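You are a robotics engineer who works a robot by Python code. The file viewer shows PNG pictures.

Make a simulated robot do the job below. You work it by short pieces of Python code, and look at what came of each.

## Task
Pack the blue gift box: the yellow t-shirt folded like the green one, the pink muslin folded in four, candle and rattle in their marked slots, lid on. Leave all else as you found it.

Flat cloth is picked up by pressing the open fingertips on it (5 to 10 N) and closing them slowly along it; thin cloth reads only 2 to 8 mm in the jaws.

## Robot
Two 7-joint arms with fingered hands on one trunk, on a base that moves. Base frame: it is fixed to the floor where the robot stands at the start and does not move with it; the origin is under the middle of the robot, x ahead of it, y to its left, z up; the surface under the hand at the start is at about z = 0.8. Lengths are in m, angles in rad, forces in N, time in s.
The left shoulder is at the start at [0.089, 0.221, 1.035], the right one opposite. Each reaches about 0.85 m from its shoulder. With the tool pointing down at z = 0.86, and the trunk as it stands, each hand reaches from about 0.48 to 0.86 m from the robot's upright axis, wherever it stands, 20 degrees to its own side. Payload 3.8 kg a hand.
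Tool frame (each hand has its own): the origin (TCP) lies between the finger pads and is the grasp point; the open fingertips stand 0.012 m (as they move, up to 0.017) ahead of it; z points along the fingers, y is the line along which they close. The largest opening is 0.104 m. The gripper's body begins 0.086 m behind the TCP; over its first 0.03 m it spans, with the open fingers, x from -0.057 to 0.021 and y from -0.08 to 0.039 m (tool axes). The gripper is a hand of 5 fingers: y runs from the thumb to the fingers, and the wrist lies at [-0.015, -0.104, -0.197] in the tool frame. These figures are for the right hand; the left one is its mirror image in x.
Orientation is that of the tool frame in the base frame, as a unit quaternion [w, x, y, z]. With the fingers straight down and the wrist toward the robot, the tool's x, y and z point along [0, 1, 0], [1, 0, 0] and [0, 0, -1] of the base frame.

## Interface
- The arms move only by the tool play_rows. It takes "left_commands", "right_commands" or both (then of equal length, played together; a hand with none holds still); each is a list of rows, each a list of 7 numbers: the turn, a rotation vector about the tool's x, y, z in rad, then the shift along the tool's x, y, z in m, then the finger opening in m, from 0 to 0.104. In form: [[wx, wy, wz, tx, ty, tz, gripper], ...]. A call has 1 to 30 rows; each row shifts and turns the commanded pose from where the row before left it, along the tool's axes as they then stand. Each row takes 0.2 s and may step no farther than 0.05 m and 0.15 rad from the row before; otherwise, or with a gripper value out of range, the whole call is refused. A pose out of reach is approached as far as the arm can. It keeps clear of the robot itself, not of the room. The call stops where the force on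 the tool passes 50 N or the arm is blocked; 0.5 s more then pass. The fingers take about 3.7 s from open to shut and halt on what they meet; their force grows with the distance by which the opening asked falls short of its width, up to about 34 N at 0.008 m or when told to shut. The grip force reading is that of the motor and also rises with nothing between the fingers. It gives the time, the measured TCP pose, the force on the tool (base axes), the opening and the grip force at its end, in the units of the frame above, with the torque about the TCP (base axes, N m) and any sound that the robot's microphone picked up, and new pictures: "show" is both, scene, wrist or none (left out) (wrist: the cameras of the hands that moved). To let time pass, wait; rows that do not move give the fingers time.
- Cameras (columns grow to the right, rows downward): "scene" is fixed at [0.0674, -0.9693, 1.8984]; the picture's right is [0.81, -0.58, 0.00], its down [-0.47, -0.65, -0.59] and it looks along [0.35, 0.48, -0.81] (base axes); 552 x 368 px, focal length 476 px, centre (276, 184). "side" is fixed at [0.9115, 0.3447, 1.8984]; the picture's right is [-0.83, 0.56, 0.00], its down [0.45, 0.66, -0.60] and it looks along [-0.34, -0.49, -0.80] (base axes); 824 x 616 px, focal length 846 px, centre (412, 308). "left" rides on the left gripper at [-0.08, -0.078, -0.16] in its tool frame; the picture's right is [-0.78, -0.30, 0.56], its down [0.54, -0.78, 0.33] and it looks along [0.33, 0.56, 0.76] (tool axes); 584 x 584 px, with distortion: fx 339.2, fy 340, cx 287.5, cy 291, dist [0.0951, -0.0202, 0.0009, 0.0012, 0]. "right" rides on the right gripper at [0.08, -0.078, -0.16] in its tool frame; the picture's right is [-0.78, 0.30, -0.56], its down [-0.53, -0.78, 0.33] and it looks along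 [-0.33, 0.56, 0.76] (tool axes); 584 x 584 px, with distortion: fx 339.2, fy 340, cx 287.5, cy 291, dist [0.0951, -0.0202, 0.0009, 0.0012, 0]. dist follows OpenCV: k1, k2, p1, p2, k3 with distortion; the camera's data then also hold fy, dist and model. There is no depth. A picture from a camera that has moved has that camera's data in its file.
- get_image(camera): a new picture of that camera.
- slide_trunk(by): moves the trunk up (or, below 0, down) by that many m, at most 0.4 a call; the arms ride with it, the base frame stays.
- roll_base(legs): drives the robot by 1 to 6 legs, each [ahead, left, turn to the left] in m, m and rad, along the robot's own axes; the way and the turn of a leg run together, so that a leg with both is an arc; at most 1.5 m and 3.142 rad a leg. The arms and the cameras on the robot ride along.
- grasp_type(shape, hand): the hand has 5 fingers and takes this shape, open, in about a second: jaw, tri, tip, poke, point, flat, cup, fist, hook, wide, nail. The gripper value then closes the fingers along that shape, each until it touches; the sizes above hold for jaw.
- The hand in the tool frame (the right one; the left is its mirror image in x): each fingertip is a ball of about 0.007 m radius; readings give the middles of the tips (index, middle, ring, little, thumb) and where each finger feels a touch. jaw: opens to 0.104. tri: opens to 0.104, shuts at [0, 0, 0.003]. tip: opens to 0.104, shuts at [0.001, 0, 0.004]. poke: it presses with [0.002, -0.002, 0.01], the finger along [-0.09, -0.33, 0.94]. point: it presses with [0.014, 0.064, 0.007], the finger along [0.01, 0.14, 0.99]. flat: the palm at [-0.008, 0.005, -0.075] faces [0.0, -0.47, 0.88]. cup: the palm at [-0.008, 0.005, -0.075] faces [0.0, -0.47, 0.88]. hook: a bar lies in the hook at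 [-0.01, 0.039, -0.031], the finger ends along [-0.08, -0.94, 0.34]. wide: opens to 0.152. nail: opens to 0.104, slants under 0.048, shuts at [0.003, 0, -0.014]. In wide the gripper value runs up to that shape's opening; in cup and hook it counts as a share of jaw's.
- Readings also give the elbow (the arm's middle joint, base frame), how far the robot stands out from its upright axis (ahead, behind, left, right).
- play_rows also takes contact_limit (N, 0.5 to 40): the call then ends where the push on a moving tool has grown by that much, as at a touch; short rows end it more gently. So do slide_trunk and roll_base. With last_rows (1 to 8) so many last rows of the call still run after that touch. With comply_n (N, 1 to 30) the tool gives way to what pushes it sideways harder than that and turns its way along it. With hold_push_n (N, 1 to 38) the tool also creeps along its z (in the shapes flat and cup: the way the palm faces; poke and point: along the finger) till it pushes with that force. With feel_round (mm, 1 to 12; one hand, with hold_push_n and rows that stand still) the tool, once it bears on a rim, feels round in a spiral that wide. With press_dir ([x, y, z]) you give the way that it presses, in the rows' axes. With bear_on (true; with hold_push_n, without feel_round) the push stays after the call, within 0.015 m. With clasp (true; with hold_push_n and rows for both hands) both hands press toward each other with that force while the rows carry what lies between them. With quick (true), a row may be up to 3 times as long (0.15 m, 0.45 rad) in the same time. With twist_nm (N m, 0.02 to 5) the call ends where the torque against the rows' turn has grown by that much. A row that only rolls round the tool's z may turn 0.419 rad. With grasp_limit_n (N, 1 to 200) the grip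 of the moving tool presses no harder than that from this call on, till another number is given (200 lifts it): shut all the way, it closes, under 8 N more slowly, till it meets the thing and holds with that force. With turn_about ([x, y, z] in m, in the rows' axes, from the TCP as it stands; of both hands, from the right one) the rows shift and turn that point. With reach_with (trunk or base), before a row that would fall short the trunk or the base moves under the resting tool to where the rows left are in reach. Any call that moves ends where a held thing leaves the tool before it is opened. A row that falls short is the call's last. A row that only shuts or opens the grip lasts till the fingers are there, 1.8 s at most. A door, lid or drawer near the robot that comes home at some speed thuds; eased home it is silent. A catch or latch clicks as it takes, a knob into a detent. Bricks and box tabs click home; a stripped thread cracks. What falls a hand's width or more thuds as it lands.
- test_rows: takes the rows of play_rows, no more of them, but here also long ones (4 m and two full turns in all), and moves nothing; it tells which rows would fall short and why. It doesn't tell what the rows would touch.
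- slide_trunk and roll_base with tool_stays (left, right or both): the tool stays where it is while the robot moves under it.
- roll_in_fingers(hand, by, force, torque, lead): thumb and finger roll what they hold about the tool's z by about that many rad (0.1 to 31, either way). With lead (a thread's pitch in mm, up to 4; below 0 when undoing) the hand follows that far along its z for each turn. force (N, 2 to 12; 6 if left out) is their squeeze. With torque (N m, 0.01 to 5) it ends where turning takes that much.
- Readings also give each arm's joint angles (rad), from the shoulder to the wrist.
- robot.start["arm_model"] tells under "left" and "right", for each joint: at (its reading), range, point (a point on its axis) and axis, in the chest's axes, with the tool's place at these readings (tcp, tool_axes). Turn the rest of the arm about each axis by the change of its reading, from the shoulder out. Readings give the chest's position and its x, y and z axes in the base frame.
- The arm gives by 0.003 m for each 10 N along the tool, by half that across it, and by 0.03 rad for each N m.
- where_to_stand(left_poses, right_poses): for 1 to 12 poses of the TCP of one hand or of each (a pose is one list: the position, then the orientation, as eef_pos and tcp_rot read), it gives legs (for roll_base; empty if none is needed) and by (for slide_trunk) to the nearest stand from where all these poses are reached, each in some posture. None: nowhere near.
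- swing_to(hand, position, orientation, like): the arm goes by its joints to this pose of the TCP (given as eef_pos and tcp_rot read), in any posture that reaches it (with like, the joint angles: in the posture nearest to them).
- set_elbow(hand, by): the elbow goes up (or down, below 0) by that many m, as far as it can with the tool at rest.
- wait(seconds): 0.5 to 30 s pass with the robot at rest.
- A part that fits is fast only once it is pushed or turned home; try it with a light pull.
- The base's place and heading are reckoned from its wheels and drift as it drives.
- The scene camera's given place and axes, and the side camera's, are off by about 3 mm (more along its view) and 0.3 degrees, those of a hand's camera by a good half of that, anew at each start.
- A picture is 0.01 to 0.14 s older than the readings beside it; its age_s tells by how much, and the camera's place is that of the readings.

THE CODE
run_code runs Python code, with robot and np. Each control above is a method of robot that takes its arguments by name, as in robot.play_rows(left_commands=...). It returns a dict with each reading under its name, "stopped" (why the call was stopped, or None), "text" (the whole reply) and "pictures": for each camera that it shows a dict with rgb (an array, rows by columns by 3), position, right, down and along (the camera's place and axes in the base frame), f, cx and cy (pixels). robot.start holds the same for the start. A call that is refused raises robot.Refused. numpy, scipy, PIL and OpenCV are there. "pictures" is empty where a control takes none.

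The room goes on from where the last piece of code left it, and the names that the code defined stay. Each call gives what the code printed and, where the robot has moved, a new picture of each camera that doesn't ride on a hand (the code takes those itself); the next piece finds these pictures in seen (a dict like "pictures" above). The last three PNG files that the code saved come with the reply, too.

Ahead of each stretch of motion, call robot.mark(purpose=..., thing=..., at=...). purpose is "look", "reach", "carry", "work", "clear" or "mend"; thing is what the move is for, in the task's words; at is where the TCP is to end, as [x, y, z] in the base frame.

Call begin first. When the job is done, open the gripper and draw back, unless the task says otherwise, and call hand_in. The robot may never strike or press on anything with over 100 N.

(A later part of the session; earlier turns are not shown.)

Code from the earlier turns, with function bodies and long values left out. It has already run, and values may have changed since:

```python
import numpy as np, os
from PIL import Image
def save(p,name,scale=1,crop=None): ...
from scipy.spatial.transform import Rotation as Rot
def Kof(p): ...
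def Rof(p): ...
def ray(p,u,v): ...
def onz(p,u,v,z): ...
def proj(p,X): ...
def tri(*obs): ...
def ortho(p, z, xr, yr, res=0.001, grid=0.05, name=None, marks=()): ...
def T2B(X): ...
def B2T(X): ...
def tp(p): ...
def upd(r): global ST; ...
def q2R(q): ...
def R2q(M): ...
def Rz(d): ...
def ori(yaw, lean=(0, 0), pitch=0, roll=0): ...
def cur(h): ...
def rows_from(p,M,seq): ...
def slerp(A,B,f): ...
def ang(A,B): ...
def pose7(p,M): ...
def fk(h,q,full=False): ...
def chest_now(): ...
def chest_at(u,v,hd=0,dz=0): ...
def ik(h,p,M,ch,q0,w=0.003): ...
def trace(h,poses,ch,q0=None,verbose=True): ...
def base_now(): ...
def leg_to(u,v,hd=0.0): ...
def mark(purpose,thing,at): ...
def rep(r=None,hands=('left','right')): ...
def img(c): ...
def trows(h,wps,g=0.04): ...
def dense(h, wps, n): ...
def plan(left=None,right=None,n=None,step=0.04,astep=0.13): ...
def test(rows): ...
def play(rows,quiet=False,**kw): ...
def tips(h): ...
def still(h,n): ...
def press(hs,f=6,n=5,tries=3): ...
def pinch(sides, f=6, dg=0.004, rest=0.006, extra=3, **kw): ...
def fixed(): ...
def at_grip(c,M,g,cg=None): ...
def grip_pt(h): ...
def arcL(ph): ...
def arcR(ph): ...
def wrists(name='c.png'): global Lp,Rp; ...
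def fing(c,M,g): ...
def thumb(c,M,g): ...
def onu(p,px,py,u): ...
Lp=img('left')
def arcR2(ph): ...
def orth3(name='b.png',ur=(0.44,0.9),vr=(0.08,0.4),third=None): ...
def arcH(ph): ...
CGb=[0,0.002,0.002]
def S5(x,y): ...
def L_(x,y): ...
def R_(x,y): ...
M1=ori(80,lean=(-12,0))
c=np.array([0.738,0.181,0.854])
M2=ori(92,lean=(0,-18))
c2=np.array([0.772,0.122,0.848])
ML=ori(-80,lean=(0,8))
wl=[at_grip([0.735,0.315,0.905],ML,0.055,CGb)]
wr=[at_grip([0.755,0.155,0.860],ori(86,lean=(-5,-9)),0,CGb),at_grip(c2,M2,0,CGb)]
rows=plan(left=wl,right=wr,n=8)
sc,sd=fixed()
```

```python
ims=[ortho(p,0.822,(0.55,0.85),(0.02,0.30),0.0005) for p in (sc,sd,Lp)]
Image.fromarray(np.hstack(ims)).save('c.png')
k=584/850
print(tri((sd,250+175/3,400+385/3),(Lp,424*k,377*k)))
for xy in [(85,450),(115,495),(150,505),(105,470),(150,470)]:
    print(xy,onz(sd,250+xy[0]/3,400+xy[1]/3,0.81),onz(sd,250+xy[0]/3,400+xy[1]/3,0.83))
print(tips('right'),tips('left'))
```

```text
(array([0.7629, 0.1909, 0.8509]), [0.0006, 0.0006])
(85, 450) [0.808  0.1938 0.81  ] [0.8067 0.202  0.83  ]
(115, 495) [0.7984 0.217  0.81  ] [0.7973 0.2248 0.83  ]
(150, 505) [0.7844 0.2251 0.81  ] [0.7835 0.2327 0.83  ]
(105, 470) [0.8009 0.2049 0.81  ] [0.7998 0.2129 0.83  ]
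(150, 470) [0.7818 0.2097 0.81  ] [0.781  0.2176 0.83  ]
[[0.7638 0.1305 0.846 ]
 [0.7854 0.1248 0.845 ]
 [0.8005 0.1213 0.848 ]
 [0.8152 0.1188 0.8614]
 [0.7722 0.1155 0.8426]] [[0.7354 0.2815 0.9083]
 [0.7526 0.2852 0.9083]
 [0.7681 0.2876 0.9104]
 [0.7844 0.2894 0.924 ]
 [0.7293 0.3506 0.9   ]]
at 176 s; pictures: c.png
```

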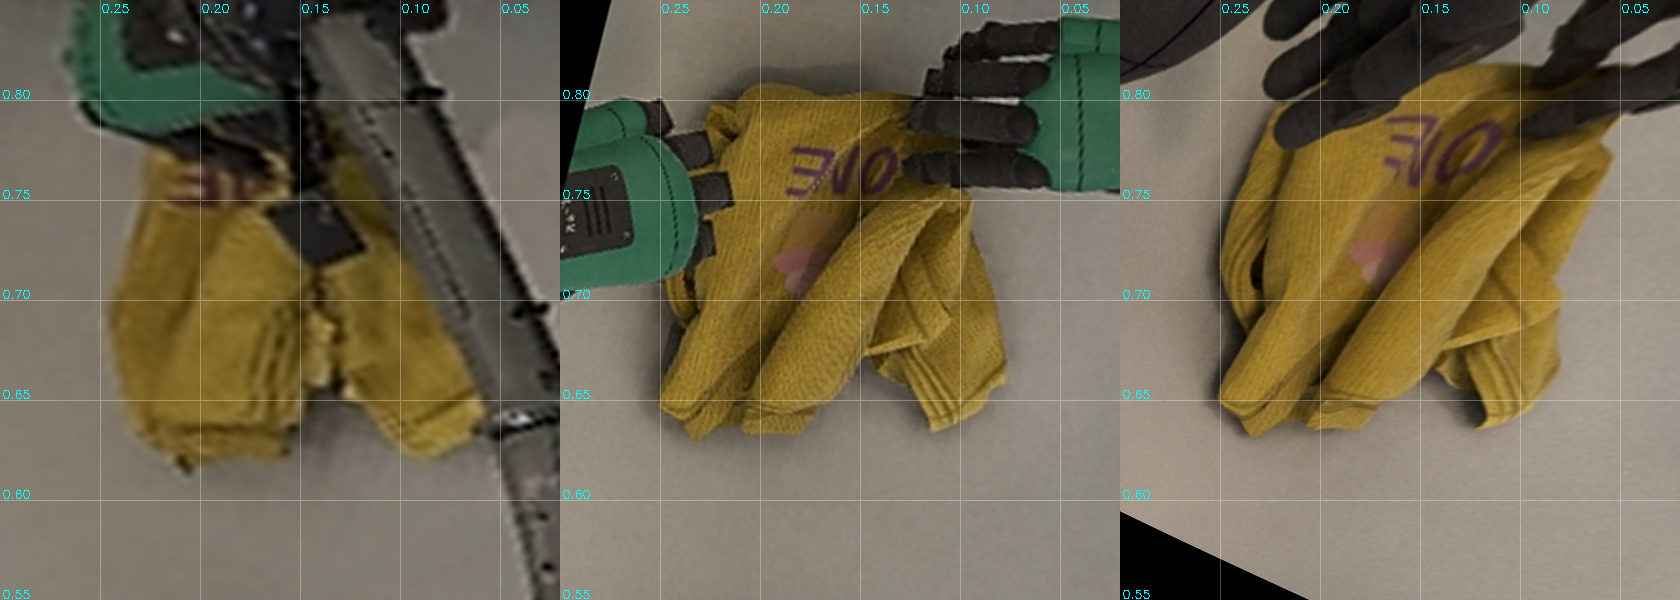

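```python
ML=ori(-88,lean=(0,10))
f0=np.array([0.773,0.196,0.826])
wl=[fing(f0+[-0.012,0.03,0.06],ML,0.042),fing(f0+[0,0,0.035],ML,0.04),fing(f0,ML,0.04)]
rows=plan(left=wl,n=8); test(rows)
mark('mend','yellow t-shirt',wl[-1][0])
play(rows,contact_limit=8)
print(tips('left'))
wrists(); sc,sd=fixed()
save(sd,'a.png',3,(250,400,500,616))
```

```text
rows 8 | every row is in reach
left p [0.7716 0.2239 0.8251] z [-0.   -0.18 -0.98] y [ 0.03 -0.98  0.18] F [0.1 0.3 0.8] open 0.0412 gf 0.0 q [ 1.58  0.38 -1.16  1.03  1.88 -1.23 -1.02] elb [0.5  0.52 0.97]
  > t: 182.8
  > left joints allow a turn about the tool's z of: [0.524, -3.142]
[[0.7666 0.1964 0.8259]
 [0.7829 0.197  0.826 ]
 [0.8007 0.1963 0.8292]
 [0.815  0.1974 0.8416]
 [0.7712 0.2509 0.8184]]
at 183 s; pictures: scene, side, c.png, a.png
```

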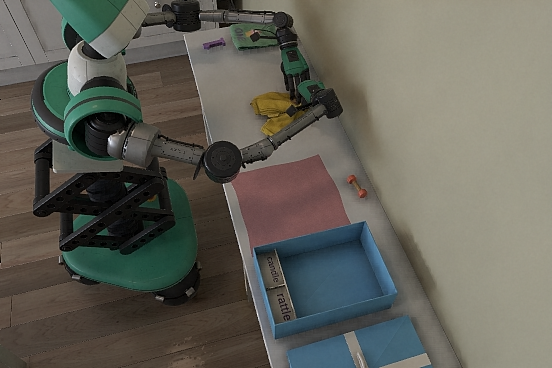

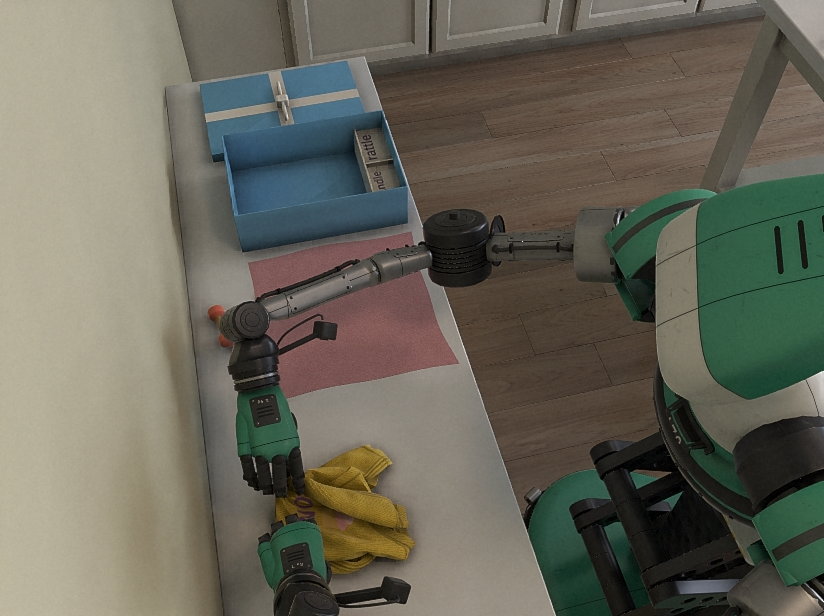

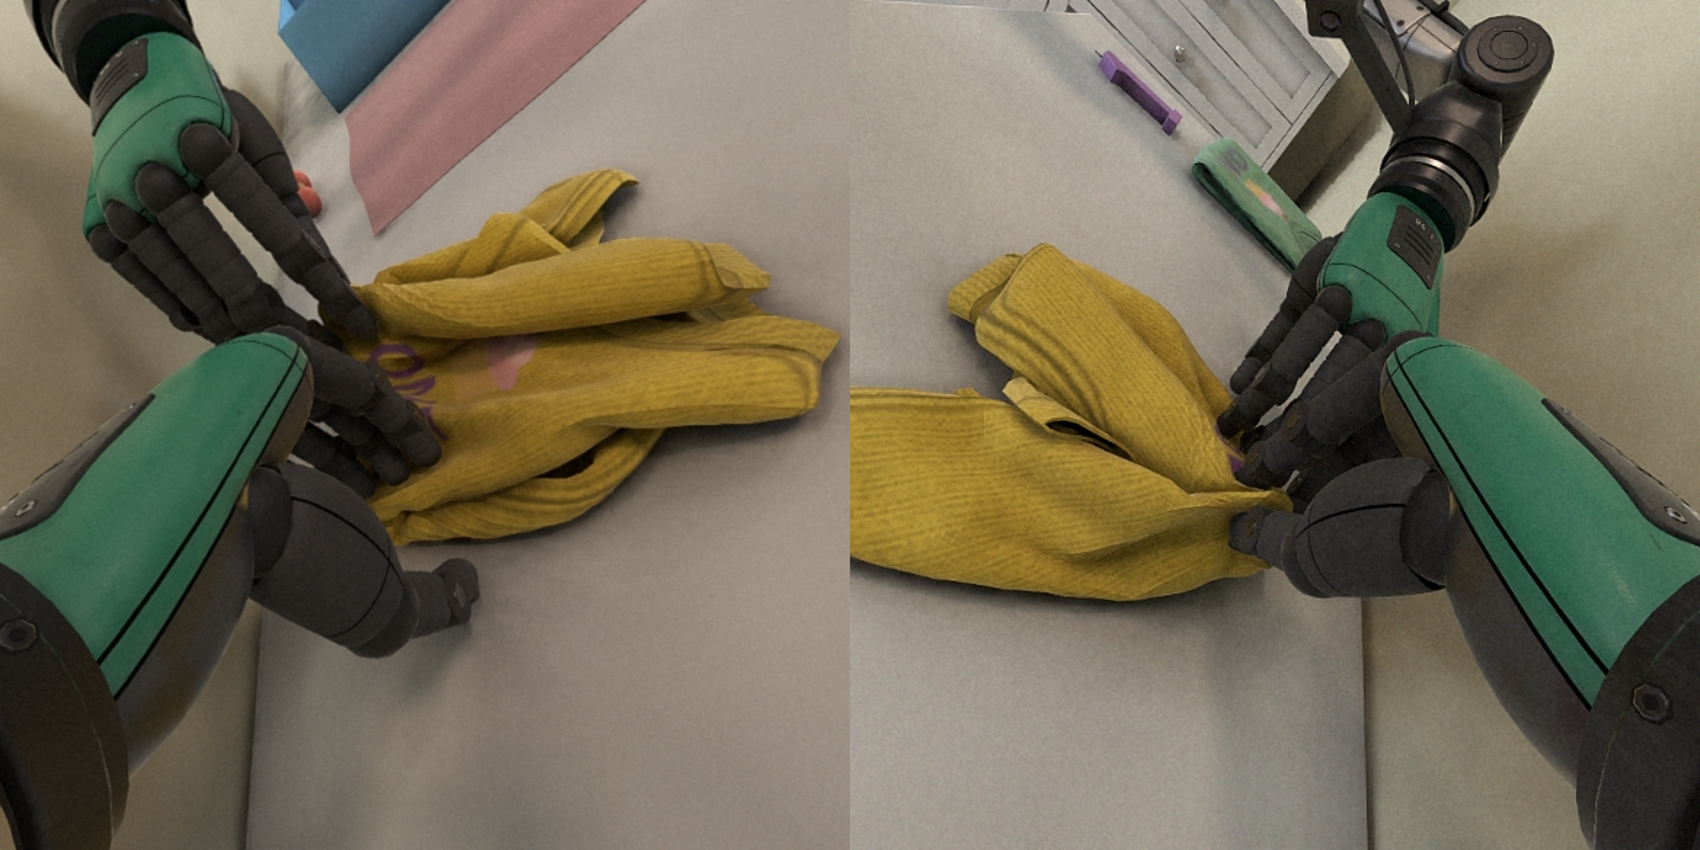

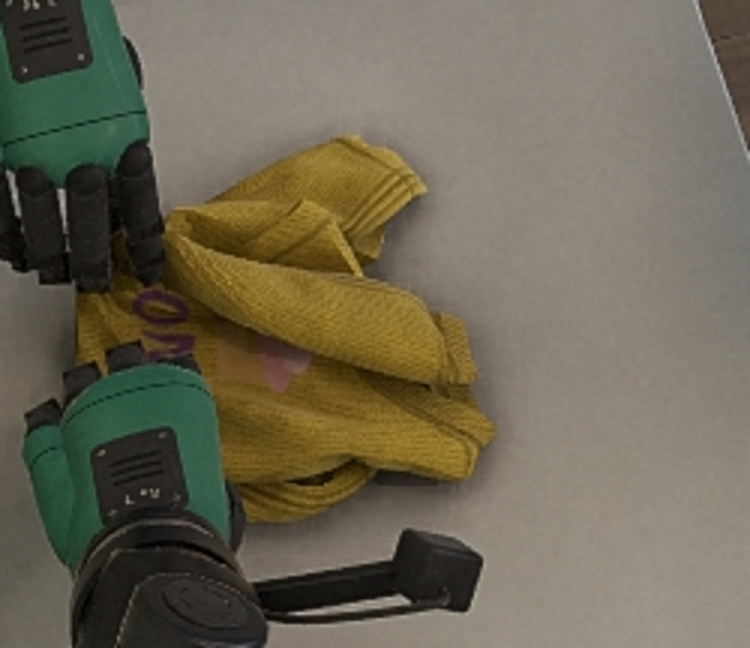

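```python
press(['left'],f=4,n=4)
print(tips('left'))
pinch({'left':0.3},f=4,grasp_limit_n=25)
print(tips('left'))
wrists()
```

```text
left p [0.7719 0.223  0.8209] z [-0.   -0.18 -0.98] y [ 0.03 -0.98  0.18] F [0.1 0.4 4.4] open 0.0406 gf 0.1 q [ 1.58  0.38 -1.16  1.03  1.88 -1.23 -1.03] elb [0.5  0.52 0.97]
[[0.7669 0.1956 0.8217]
 [0.7836 0.1966 0.823 ]
 [0.8001 0.1966 0.8248]
 [0.8153 0.1965 0.8374]
 [0.7707 0.2499 0.8138]]
left p [0.7721 0.2166 0.8196] z [ 0.   -0.18 -0.98] y [ 0.03 -0.98  0.18] F [ 0.  -0.9  4.2] open 0.0104 gf 25.4 q [ 1.58  0.36 -1.15  1.02  1.87 -1.22 -1.03] elb [0.5  0.51 0.97]
  > t: 188.7
  > left_mean force: [-0.08, -0.7, 4.32]
  > right_mean force: [0.29, 0.35, 0.71]
  > left joints allow a turn about the tool's z of: [0.349, -3.142]
[[0.7649 0.2019 0.8185]
 [0.7838 0.2016 0.8188]
 [0.8006 0.2082 0.8201]
 [0.8155 0.2086 0.8332]
 [0.7714 0.217  0.8198]]
at 189 s; pictures: scene, side, c.png
```

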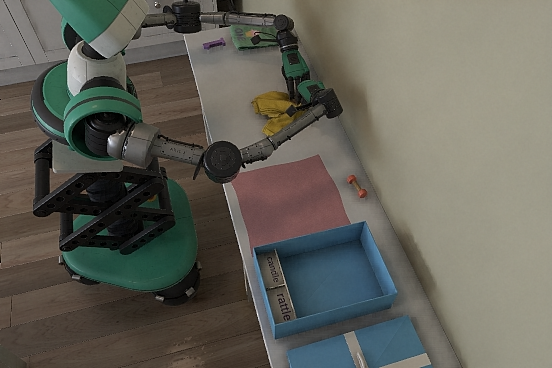

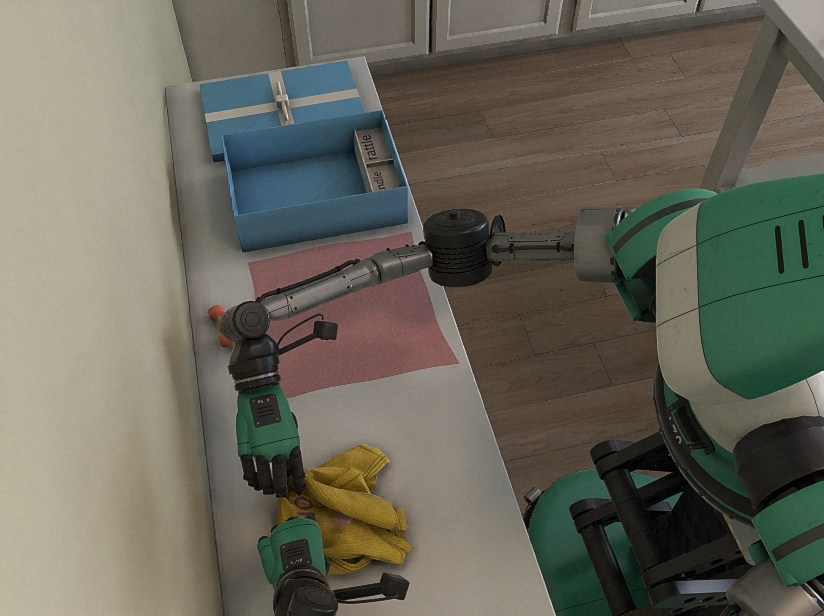

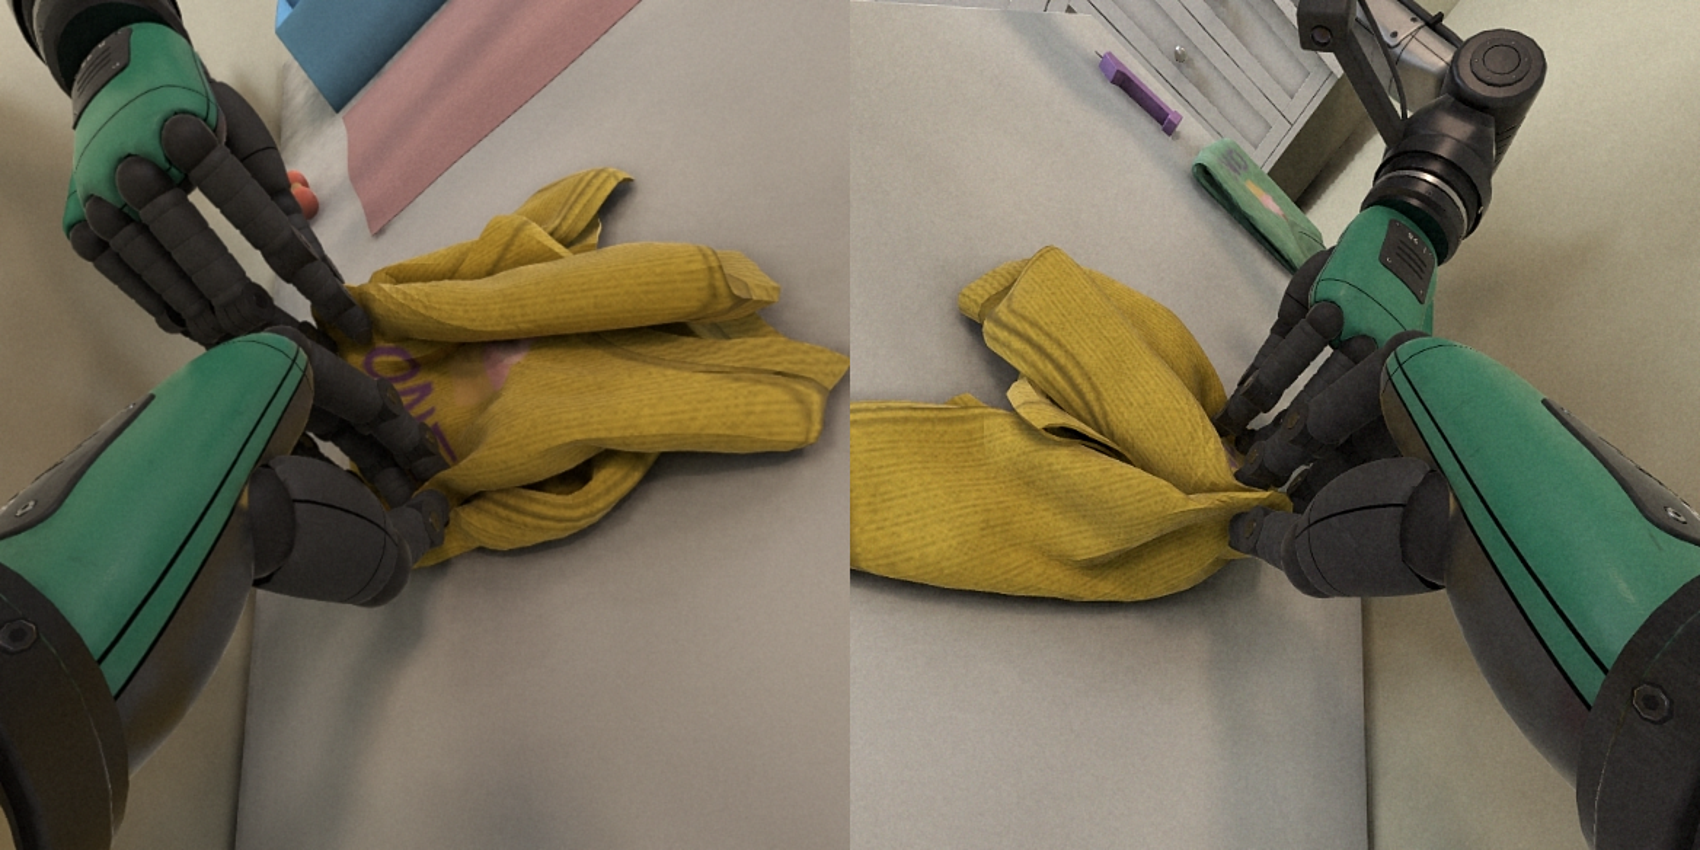

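```python
def two(u,vc,z,half,yaw,lv,lu=0,g=0,cg=None):
    cg=CGb if cg is None else cg
    return at_grip([u,vc+half,z],ori(-yaw,lean=(lu,lv)),g,cg),at_grip([u,vc-half,z],ori(yaw,lean=(lu,-lv)),g,cg)
W=[two(0.755,0.168,0.885,0.047,88,16),two(0.70,0.17,1.0,0.049,85,20)]
rows=plan(left=[w[0] for w in W],right=[w[1] for w in W],n=10); test(rows)
mark('mend','yellow t-shirt',W[-1][0][0])
play(rows)
wrists(); sc,sd=fixed()
save(sd,'a.png',3,(230,400,530,616)); save(sc,'b.png',5,(190,10,390,160))
```

```text
rows 10 | every row is in reach
left p [0.6994 0.221  0.9987] z [-0.   -0.34 -0.94] y [ 0.08 -0.94  0.33] F [ 0.2 -0.  -0.7] open 0.0072 gf 24.9 q [ 1.7   0.59 -1.    1.46  1.98 -1.24 -0.64] elb [0.48 0.58 1.01]
right p [0.6996 0.1174 1.0007] z [ 0.    0.34 -0.94] y [0.09 0.94 0.34] F [ 0.2 -0.   0.6] open 0.0 gf 24.6 q [ 1.66  0.75 -0.93  1.44  2.1  -1.37 -0.78] elb [ 0.44 -0.19  1.01]
  > t: 191.6
  > left joints allow a turn about the tool's z of: [1.222, -3.491]
  > right joints allow a turn about the tool's z of: [3.84, -1.047]
at 193 s; pictures: scene, side, c.png, a.png, b.png
```

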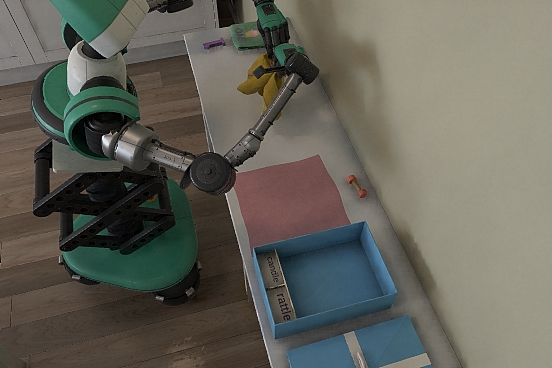

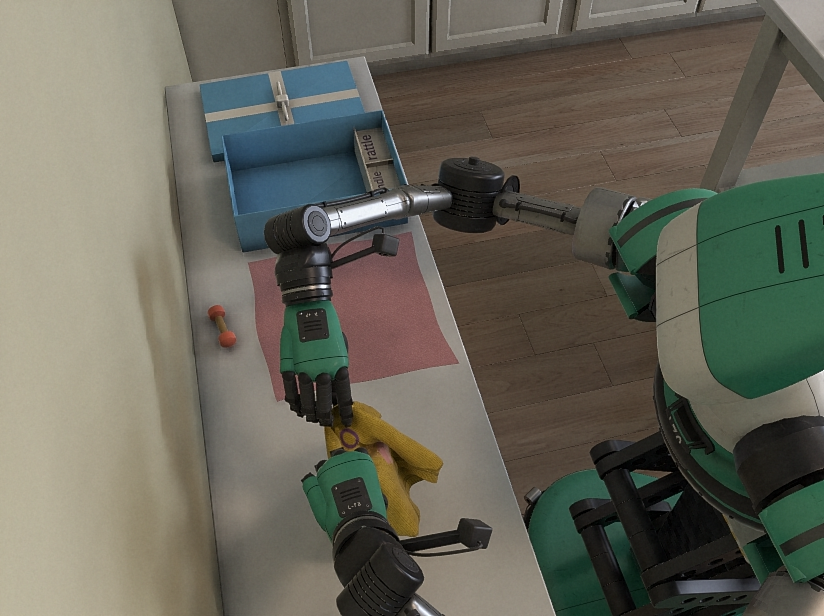

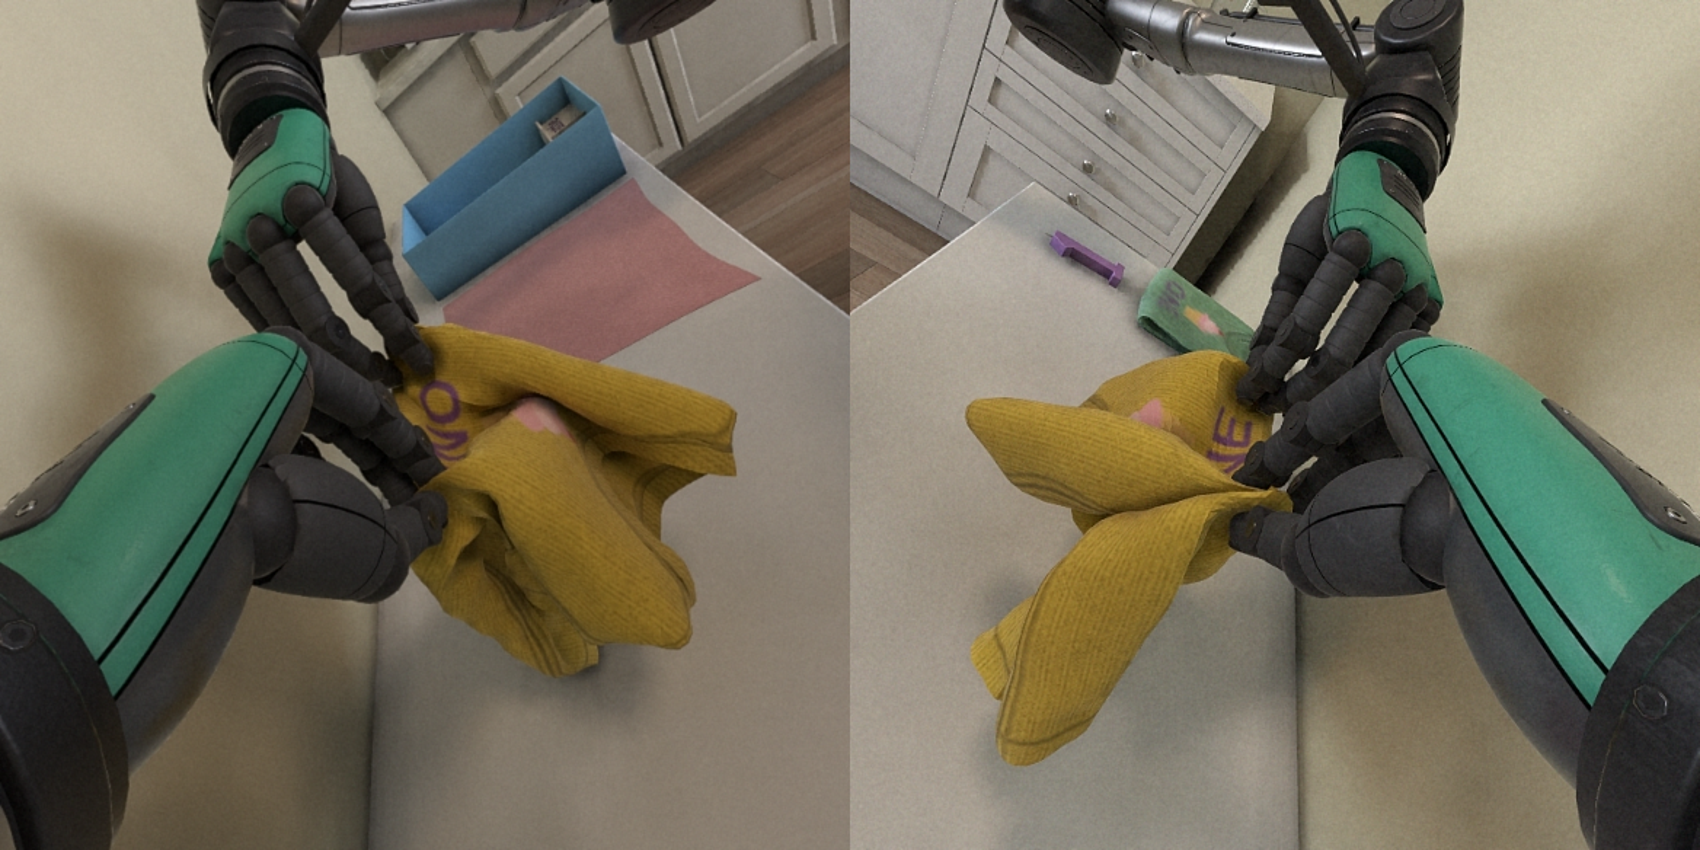

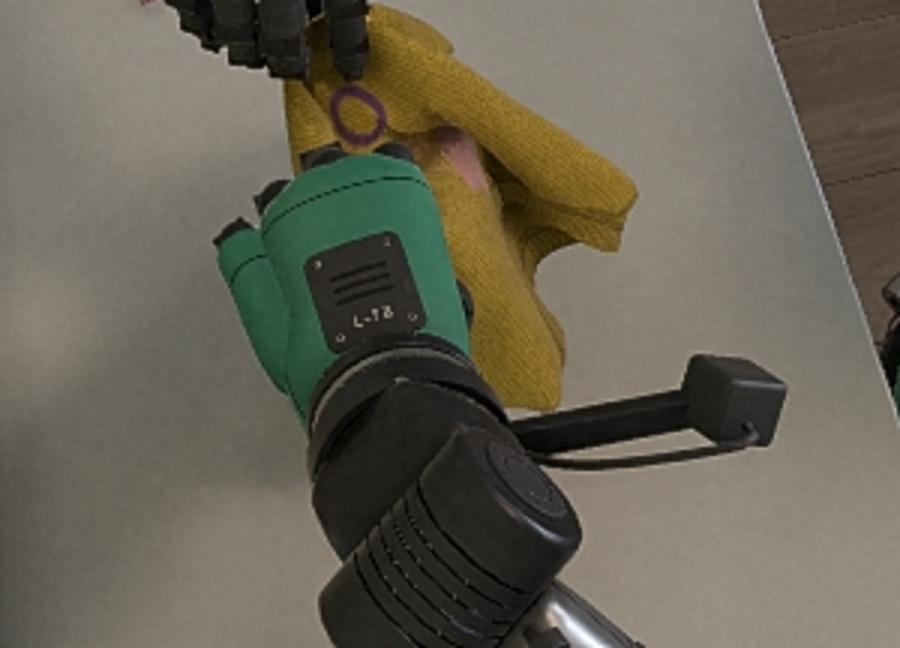

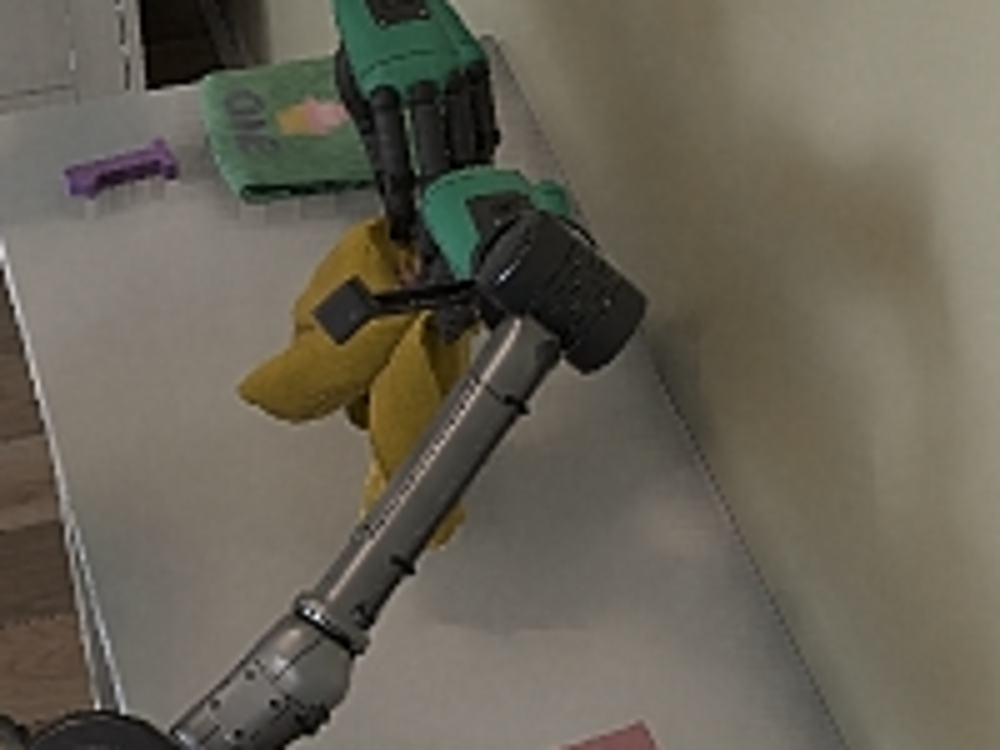

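```python
print([ (j['range']) for j in robot.start['arm_model']['right']['joints']] if 'joints' in robot.start['arm_model']['right'] else robot.start['arm_model']['right'])
for u in (0.68,0.58,0.5):
  for yaw,lv in ((85,45),(85,60),(70,60),(70,75)):
    a,b=two(u,0.19,1.03,0.05,yaw,lv)
    r=robot.test_rows(left_commands=trows('left',[(a[0],a[1])],0),right_commands=trows('right',[(b[0],b[1])],0))
    print(u,yaw,lv,r['text'][:300].replace('\n',' | '))
```

```text
{'at': [1.25559, 2.47261, -0.70913, 2.40157, 2.11499, -0.8772, 0.15708], 'range': [[-1.15192, 2.96706], [-0.40143, 2.56563], [-2.56563, 2.56563], [0.03491, 2.51327], [-2.86234, 2.86234], [-2.00713, 2.00713], [-3.00197, 3.00197]], 'point': [[0.0397, -0.152, 0.0002], [0.0397, -0.221, 0.0002], [-0.0257, -0.2753, 0.0215], [-0.1598, -0.4172, 0.0889], [-0.0596, -0.4288, 0.1301], [0.1564, -0.4035, 0.1798], [0.2003, -0.4036, 0.1467]], 'axis': [[0.0, -1.0, 0.0001], [-0.3099, -0.0001, -0.9508], [-0.7459, -0.6201, 0.2431], [-0.2457, 0.5954, 0.7649], [0.9683, 0.1135, 0.2227], [0.0881, -0.9887, 0.1211], [0.7988, -0.0025, -0.6015]], 'slides': [False, False, False, False, False, False, False], 'tcp': [0.3113, -0.3888, 0.0191], 'tool_axes': [[0.0061, 1.0, 0.004], [0.9611, -0.0069, 0.276], [0.276, 0.0021, -0.9612]]}
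0.68 85 45 every row is in reach | left fingertips at the last pose, as now bent (base frame): [[0.714, -0.016, 1.038], [0.729, -0.02, 1.036], [0.747, -0.019, 1.033], [0.764, -0.016, 1.043], [0.722, -0.005, 1.032]] | right fingertips at the last pose, as now bent (base frame): [[0.683, -0.091, 1.033], [0.7, -0.105
0.68 85 60 every row is in reach | left fingertips at the last pose, as now bent (base frame): [[0.715, -0.014, 1.04], [0.729, -0.018, 1.038], [0.748, -0.018, 1.033], [0.765, -0.013, 1.041], [0.722, -0.005, 1.031]] | right fingertips at the last pose, as now bent (base frame): [[0.683, -0.092, 1.036], [0.7, -0.104
0.68 70 60 every row is in reach | left fingertips at the last pose, as now bent (base frame): [[0.718, -0.016, 1.04], [0.732, -0.017, 1.035], [0.749, -0.014, 1.026], [0.766, -0.008, 1.031], [0.722, -0.005, 1.031]] | right fingertips at the last pose, as now bent (base frame): [[0.685, -0.093, 1.037], [0.699, -0.1
0.68 70 75 every row is in reach | left fingertips at the last pose, as now bent (base frame): [[0.719, -0.013, 1.042], [0.732, -0.016, 1.036], [0.748, -0.015, 1.026], [0.766, -0.008, 1.027], [0.722, -0.005, 1.03]] | right fingertips at the last pose, as now bent (base frame): [[0.685, -0.095, 1.039], [0.699, -0.1
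0.58 85 45 every row is in reach | left fingertips at the last pose, as now bent (base frame): [[0.62, 0.018, 1.037], [0.634, 0.014, 1.036], [0.653, 0.015, 1.033], [0.669, 0.018, 1.043], [0.628, 0.029, 1.032]] | right fingertips at the last pose, as now bent (base frame): [[0.589, -0.057, 1.034], [0.606, -0.071, 1
0.58 85 60 every row is in reach | left fingertips at the last pose, as now bent (base frame): [[0.621, 0.02, 1.04], [0.635, 0.016, 1.038], [0.654, 0.016, 1.033], [0.67, 0.021, 1.041], [0.628, 0.029, 1.031]] | right fingertips at the last pose, as now bent (base frame): [[0.589, -0.058, 1.036], [0.606, -0.07, 1.02
0.58 70 60 every row is in reach | left fingertips at the last pose, as now bent (base frame): [[0.624, 0.018, 1.04], [0.638, 0.017, 1.035], [0.655, 0.02, 1.026], [0.672, 0.026, 1.031], [0.628, 0.029, 1.031]] | right fingertips at the last pose, as now bent (base frame): [[0.591, -0.058, 1.037], [0.605, -0.072, 1.
0.58 70 75 every row is in reach | left fingertips at the last pose, as now bent (base frame): [[0.625, 0.021, 1.042], [0.638, 0.018, 1.036], [0.654, 0.019, 1.026], [0.672, 0.026, 1.027], [0.628, 0.029, 1.03]] | right fingertips at the last pose, as now bent (base frame): [[0.591, -0.06, 1.039], [0.605, -0.071, 1.
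0.5 85 45 every row is in reach | left fingertips at the last pose, as now bent (base frame): [[0.545, 0.045, 1.038], [0.559, 0.041, 1.036], [0.578, 0.043, 1.033], [0.594, 0.045, 1.043], [0.553, 0.056, 1.032]] | right fingertips at the last pose, as now bent (base frame): [[0.514, -0.03, 1.034], [0.531, -0.043, 1
0.5 85 60 every row is in reach | left fingertips at the last pose, as now bent (base frame): [[0.546, 0.047, 1.04], [0.56, 0.043, 1.038], [0.578, 0.043, 1.033], [0.595, 0.048, 1.041], [0.553, 0.056, 1.031]] | right fingertips at the last pose, as now bent (base frame): [[0.514, -0.031, 1.036], [0.531, -0.043, 1.
0.5 70 60 every row is in reach | left fingertips at the last pose, as now bent (base frame): [[0.549, 0.046, 1.04], [0.563, 0.044, 1.035], [0.579, 0.047, 1.026], [0.597, 0.053, 1.031], [0.553, 0.056, 1.031]] | right fingertips at the last pose, as now bent (base frame): [[0.516, -0.031, 1.037], [0.53, -0.044, 1.
0.5 70 75 every row is in reach | left fingertips at the last pose, as now bent (base frame): [[0.55, 0.048, 1.042], [0.563, 0.045, 1.036], [0.579, 0.046, 1.026], [0.597, 0.053, 1.027], [0.553, 0.056, 1.03]] | right fingertips at the last pose, as now bent (base frame): [[0.515, -0.033, 1.039], [0.53, -0.043, 1.0
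at 194 s; pictures: scene, side
```

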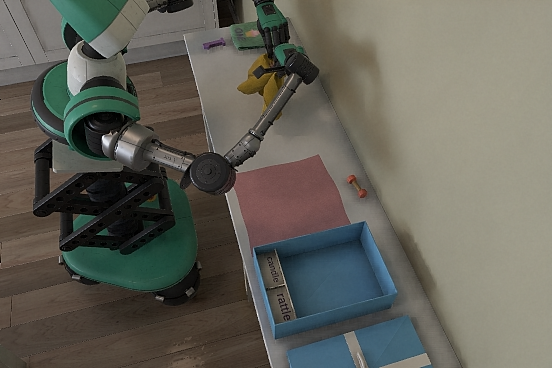

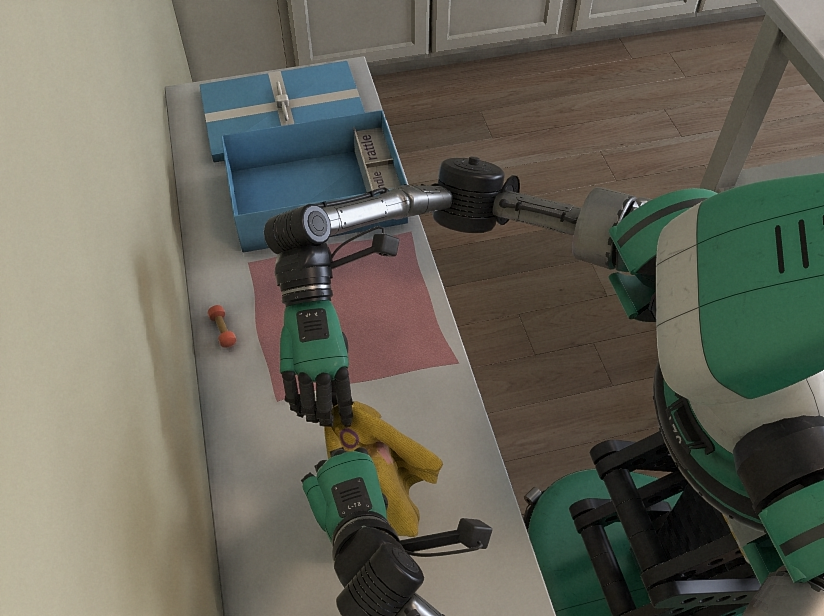

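```python
W=[two(0.67,0.175,1.02,0.053,88,68)]
rows=plan(left=[w[0] for w in W],right=[w[1] for w in W],n=9); test(rows)
mark('mend','yellow t-shirt',W[-1][0][0])
play(rows)
wrists(); sc,sd=fixed()
save(sd,'a.png',3,(230,400,530,616)); save(sc,'b.png',5,(190,10,390,160))
```

```text
rows 9 | every row is in reach
left p [0.6708 0.2313 1.0188] z [ 0.   -0.93 -0.37] y [ 0.04 -0.37  0.93] F [ 0.8 -0.  -0.1] open 0.007 gf 25.1 q [ 1.04  0.61 -0.53  1.66  2.48 -0.94 -1.17] elb [0.41 0.59 0.87]
right p [0.6708 0.1191 1.0191] z [-0.    0.93 -0.37] y [0.04 0.37 0.93] F [0.8 0.8 0.8] open 0.0 gf 25.2 q [ 0.98  0.67 -0.37  1.59  2.52 -1.15 -1.15] elb [ 0.39 -0.18  0.87]
  > t: 196.2
  > left joints allow a turn about the tool's z of: [2.269, -0.873]
  > right joints allow a turn about the tool's z of: [4.189, -1.92]
at 198 s; pictures: scene, side, c.png, a.png, b.png
```

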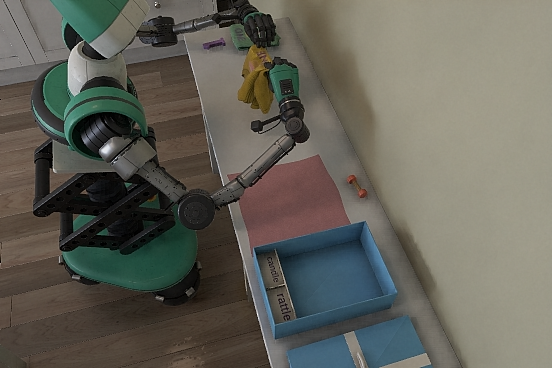

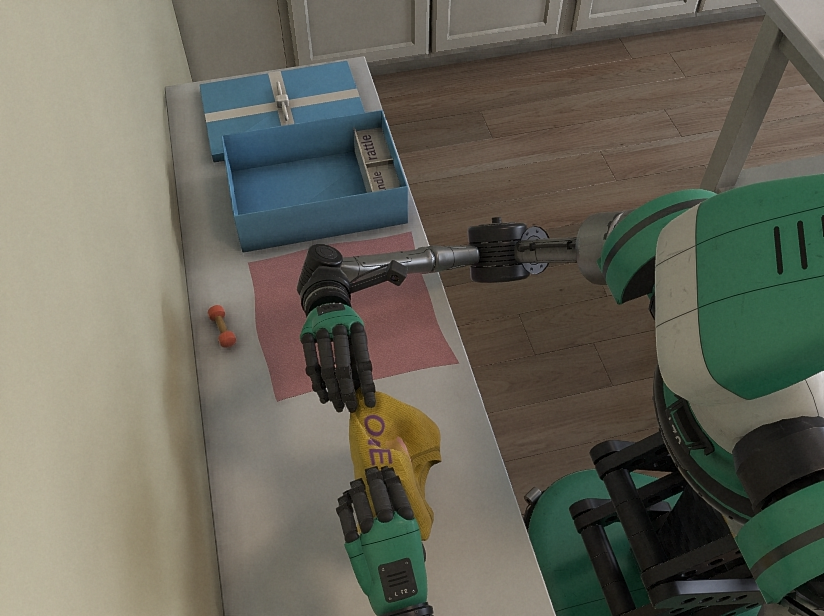

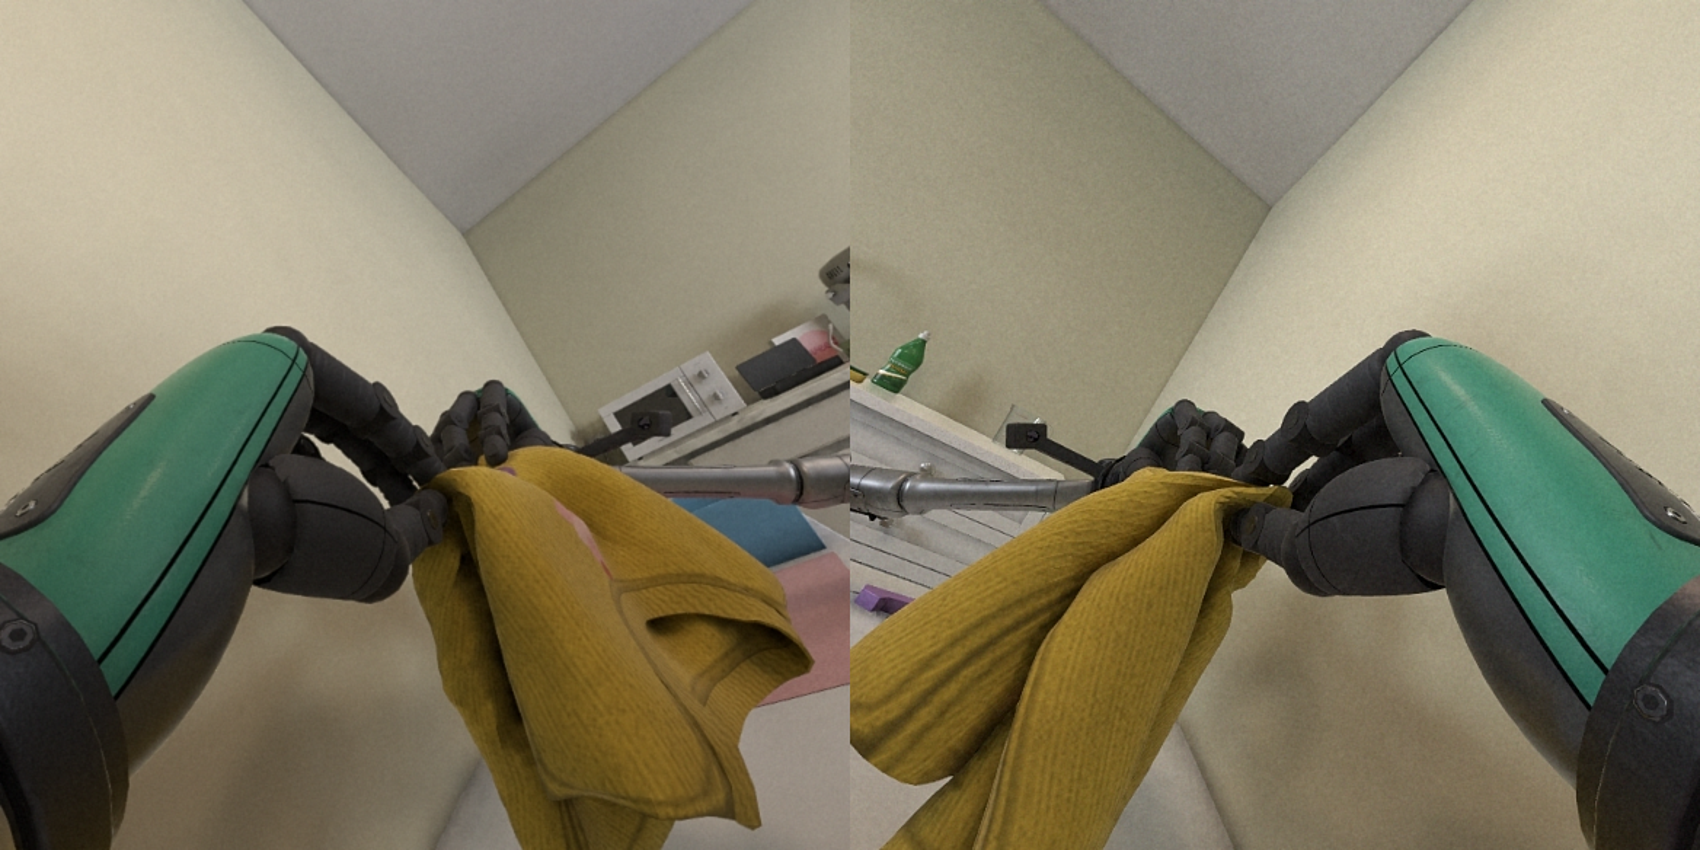

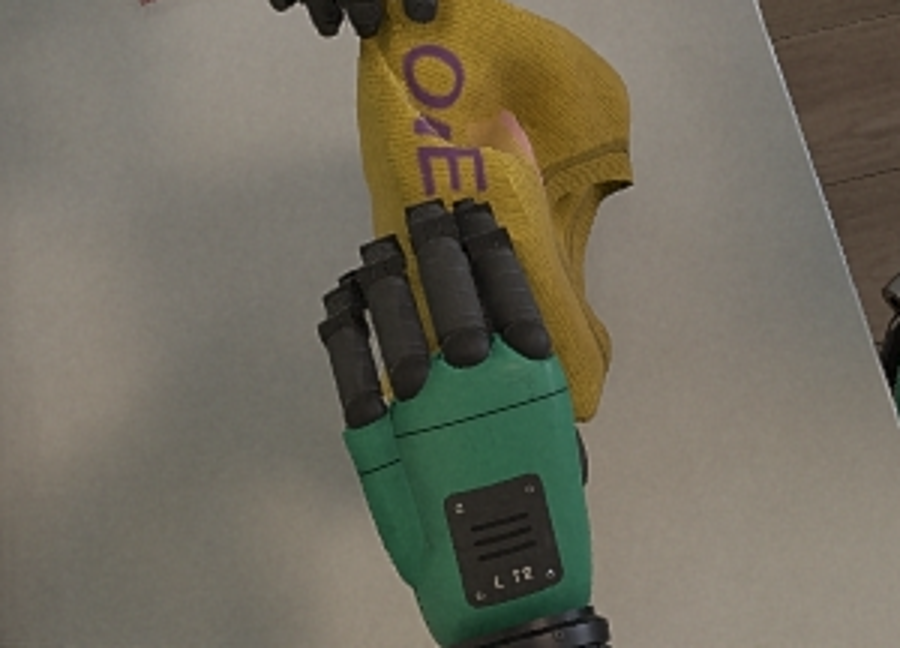

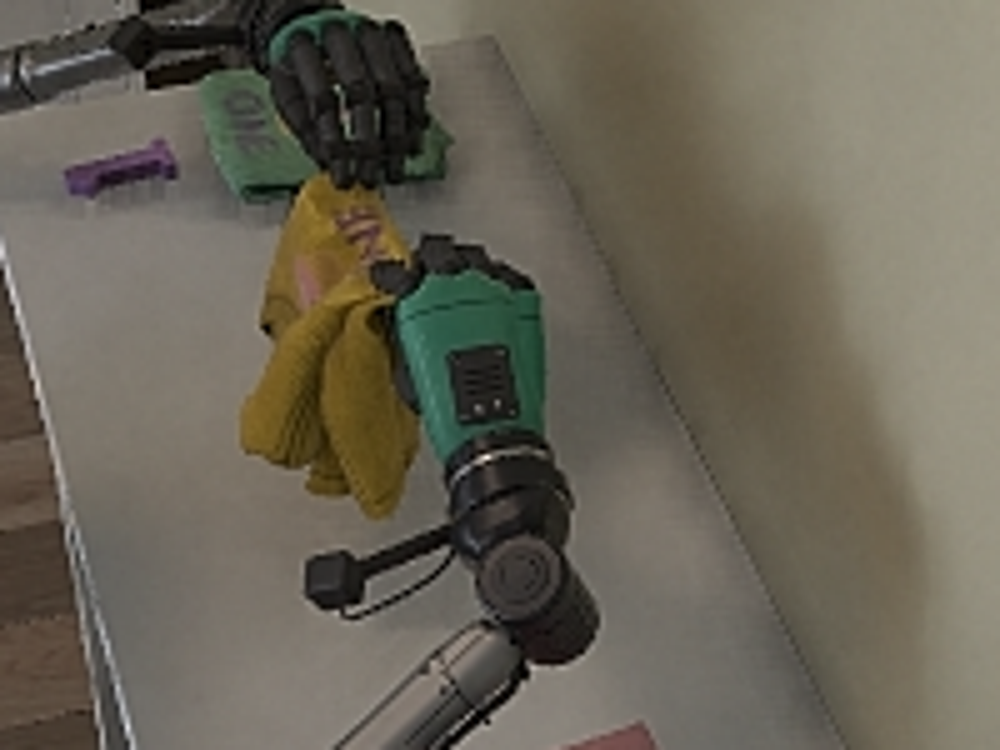

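```python
def two2(u,vc,z,half,yaw,lv,tip,g=0):
    # tip>0: about v, so that the robot-side edge goes down
    Rt=Rot.from_rotvec([0,-np.radians(tip),0]).as_matrix()
    return at_grip([u,vc+half,z],Rt@ori(-yaw,lean=(0,lv)),g,CGb),at_grip([u,vc-half,z],Rt@ori(yaw,lean=(0,-lv)),g,CGb)
W=[two2(0.64,0.178,1.03,0.059,90,72,35)]
print(W[0][0][1])
rows=plan(left=[w[0] for w in W],right=[w[1] for w in W],n=7)
if test(rows):
    mark('mend','yellow t-shirt',W[-1][0][0])
    play(rows)
    wrists(); sc,sd=fixed()
    save(sd,'a.png',3,(230,400,530,616)); save(sc,'b.png',5,(190,10,390,160))
```

```text
[[ 0.8192 -0.5455  0.1772]
 [ 0.     -0.309  -0.9511]
 [ 0.5736  0.7791 -0.2531]]
rows 7 | every row is in reach
left p [0.6405 0.2386 1.0286] z [ 0.18 -0.95 -0.25] y [-0.54 -0.31  0.78] F [ 0.8 -0.2  0.1] open 0.007 gf 24.9 q [ 0.98  0.53 -0.39  1.7   2.45 -1.19 -1.72] elb [0.41 0.57 0.85]
right p [0.6406 0.1169 1.0294] z [ 0.17  0.95 -0.25] y [-0.55  0.31  0.78] F [0.7 1.1 0.6] open 0.0 gf 25.2 q [ 0.92  0.52 -0.18  1.62  2.43 -1.41 -1.64] elb [ 0.39 -0.15  0.85]
  > t: 199.7
  > left joints allow a turn about the tool's z of: [1.92, -1.571]
  > right joints allow a turn about the tool's z of: [1.571, -1.745]
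at 201 s; pictures: scene, side, c.png, a.png, b.png
```

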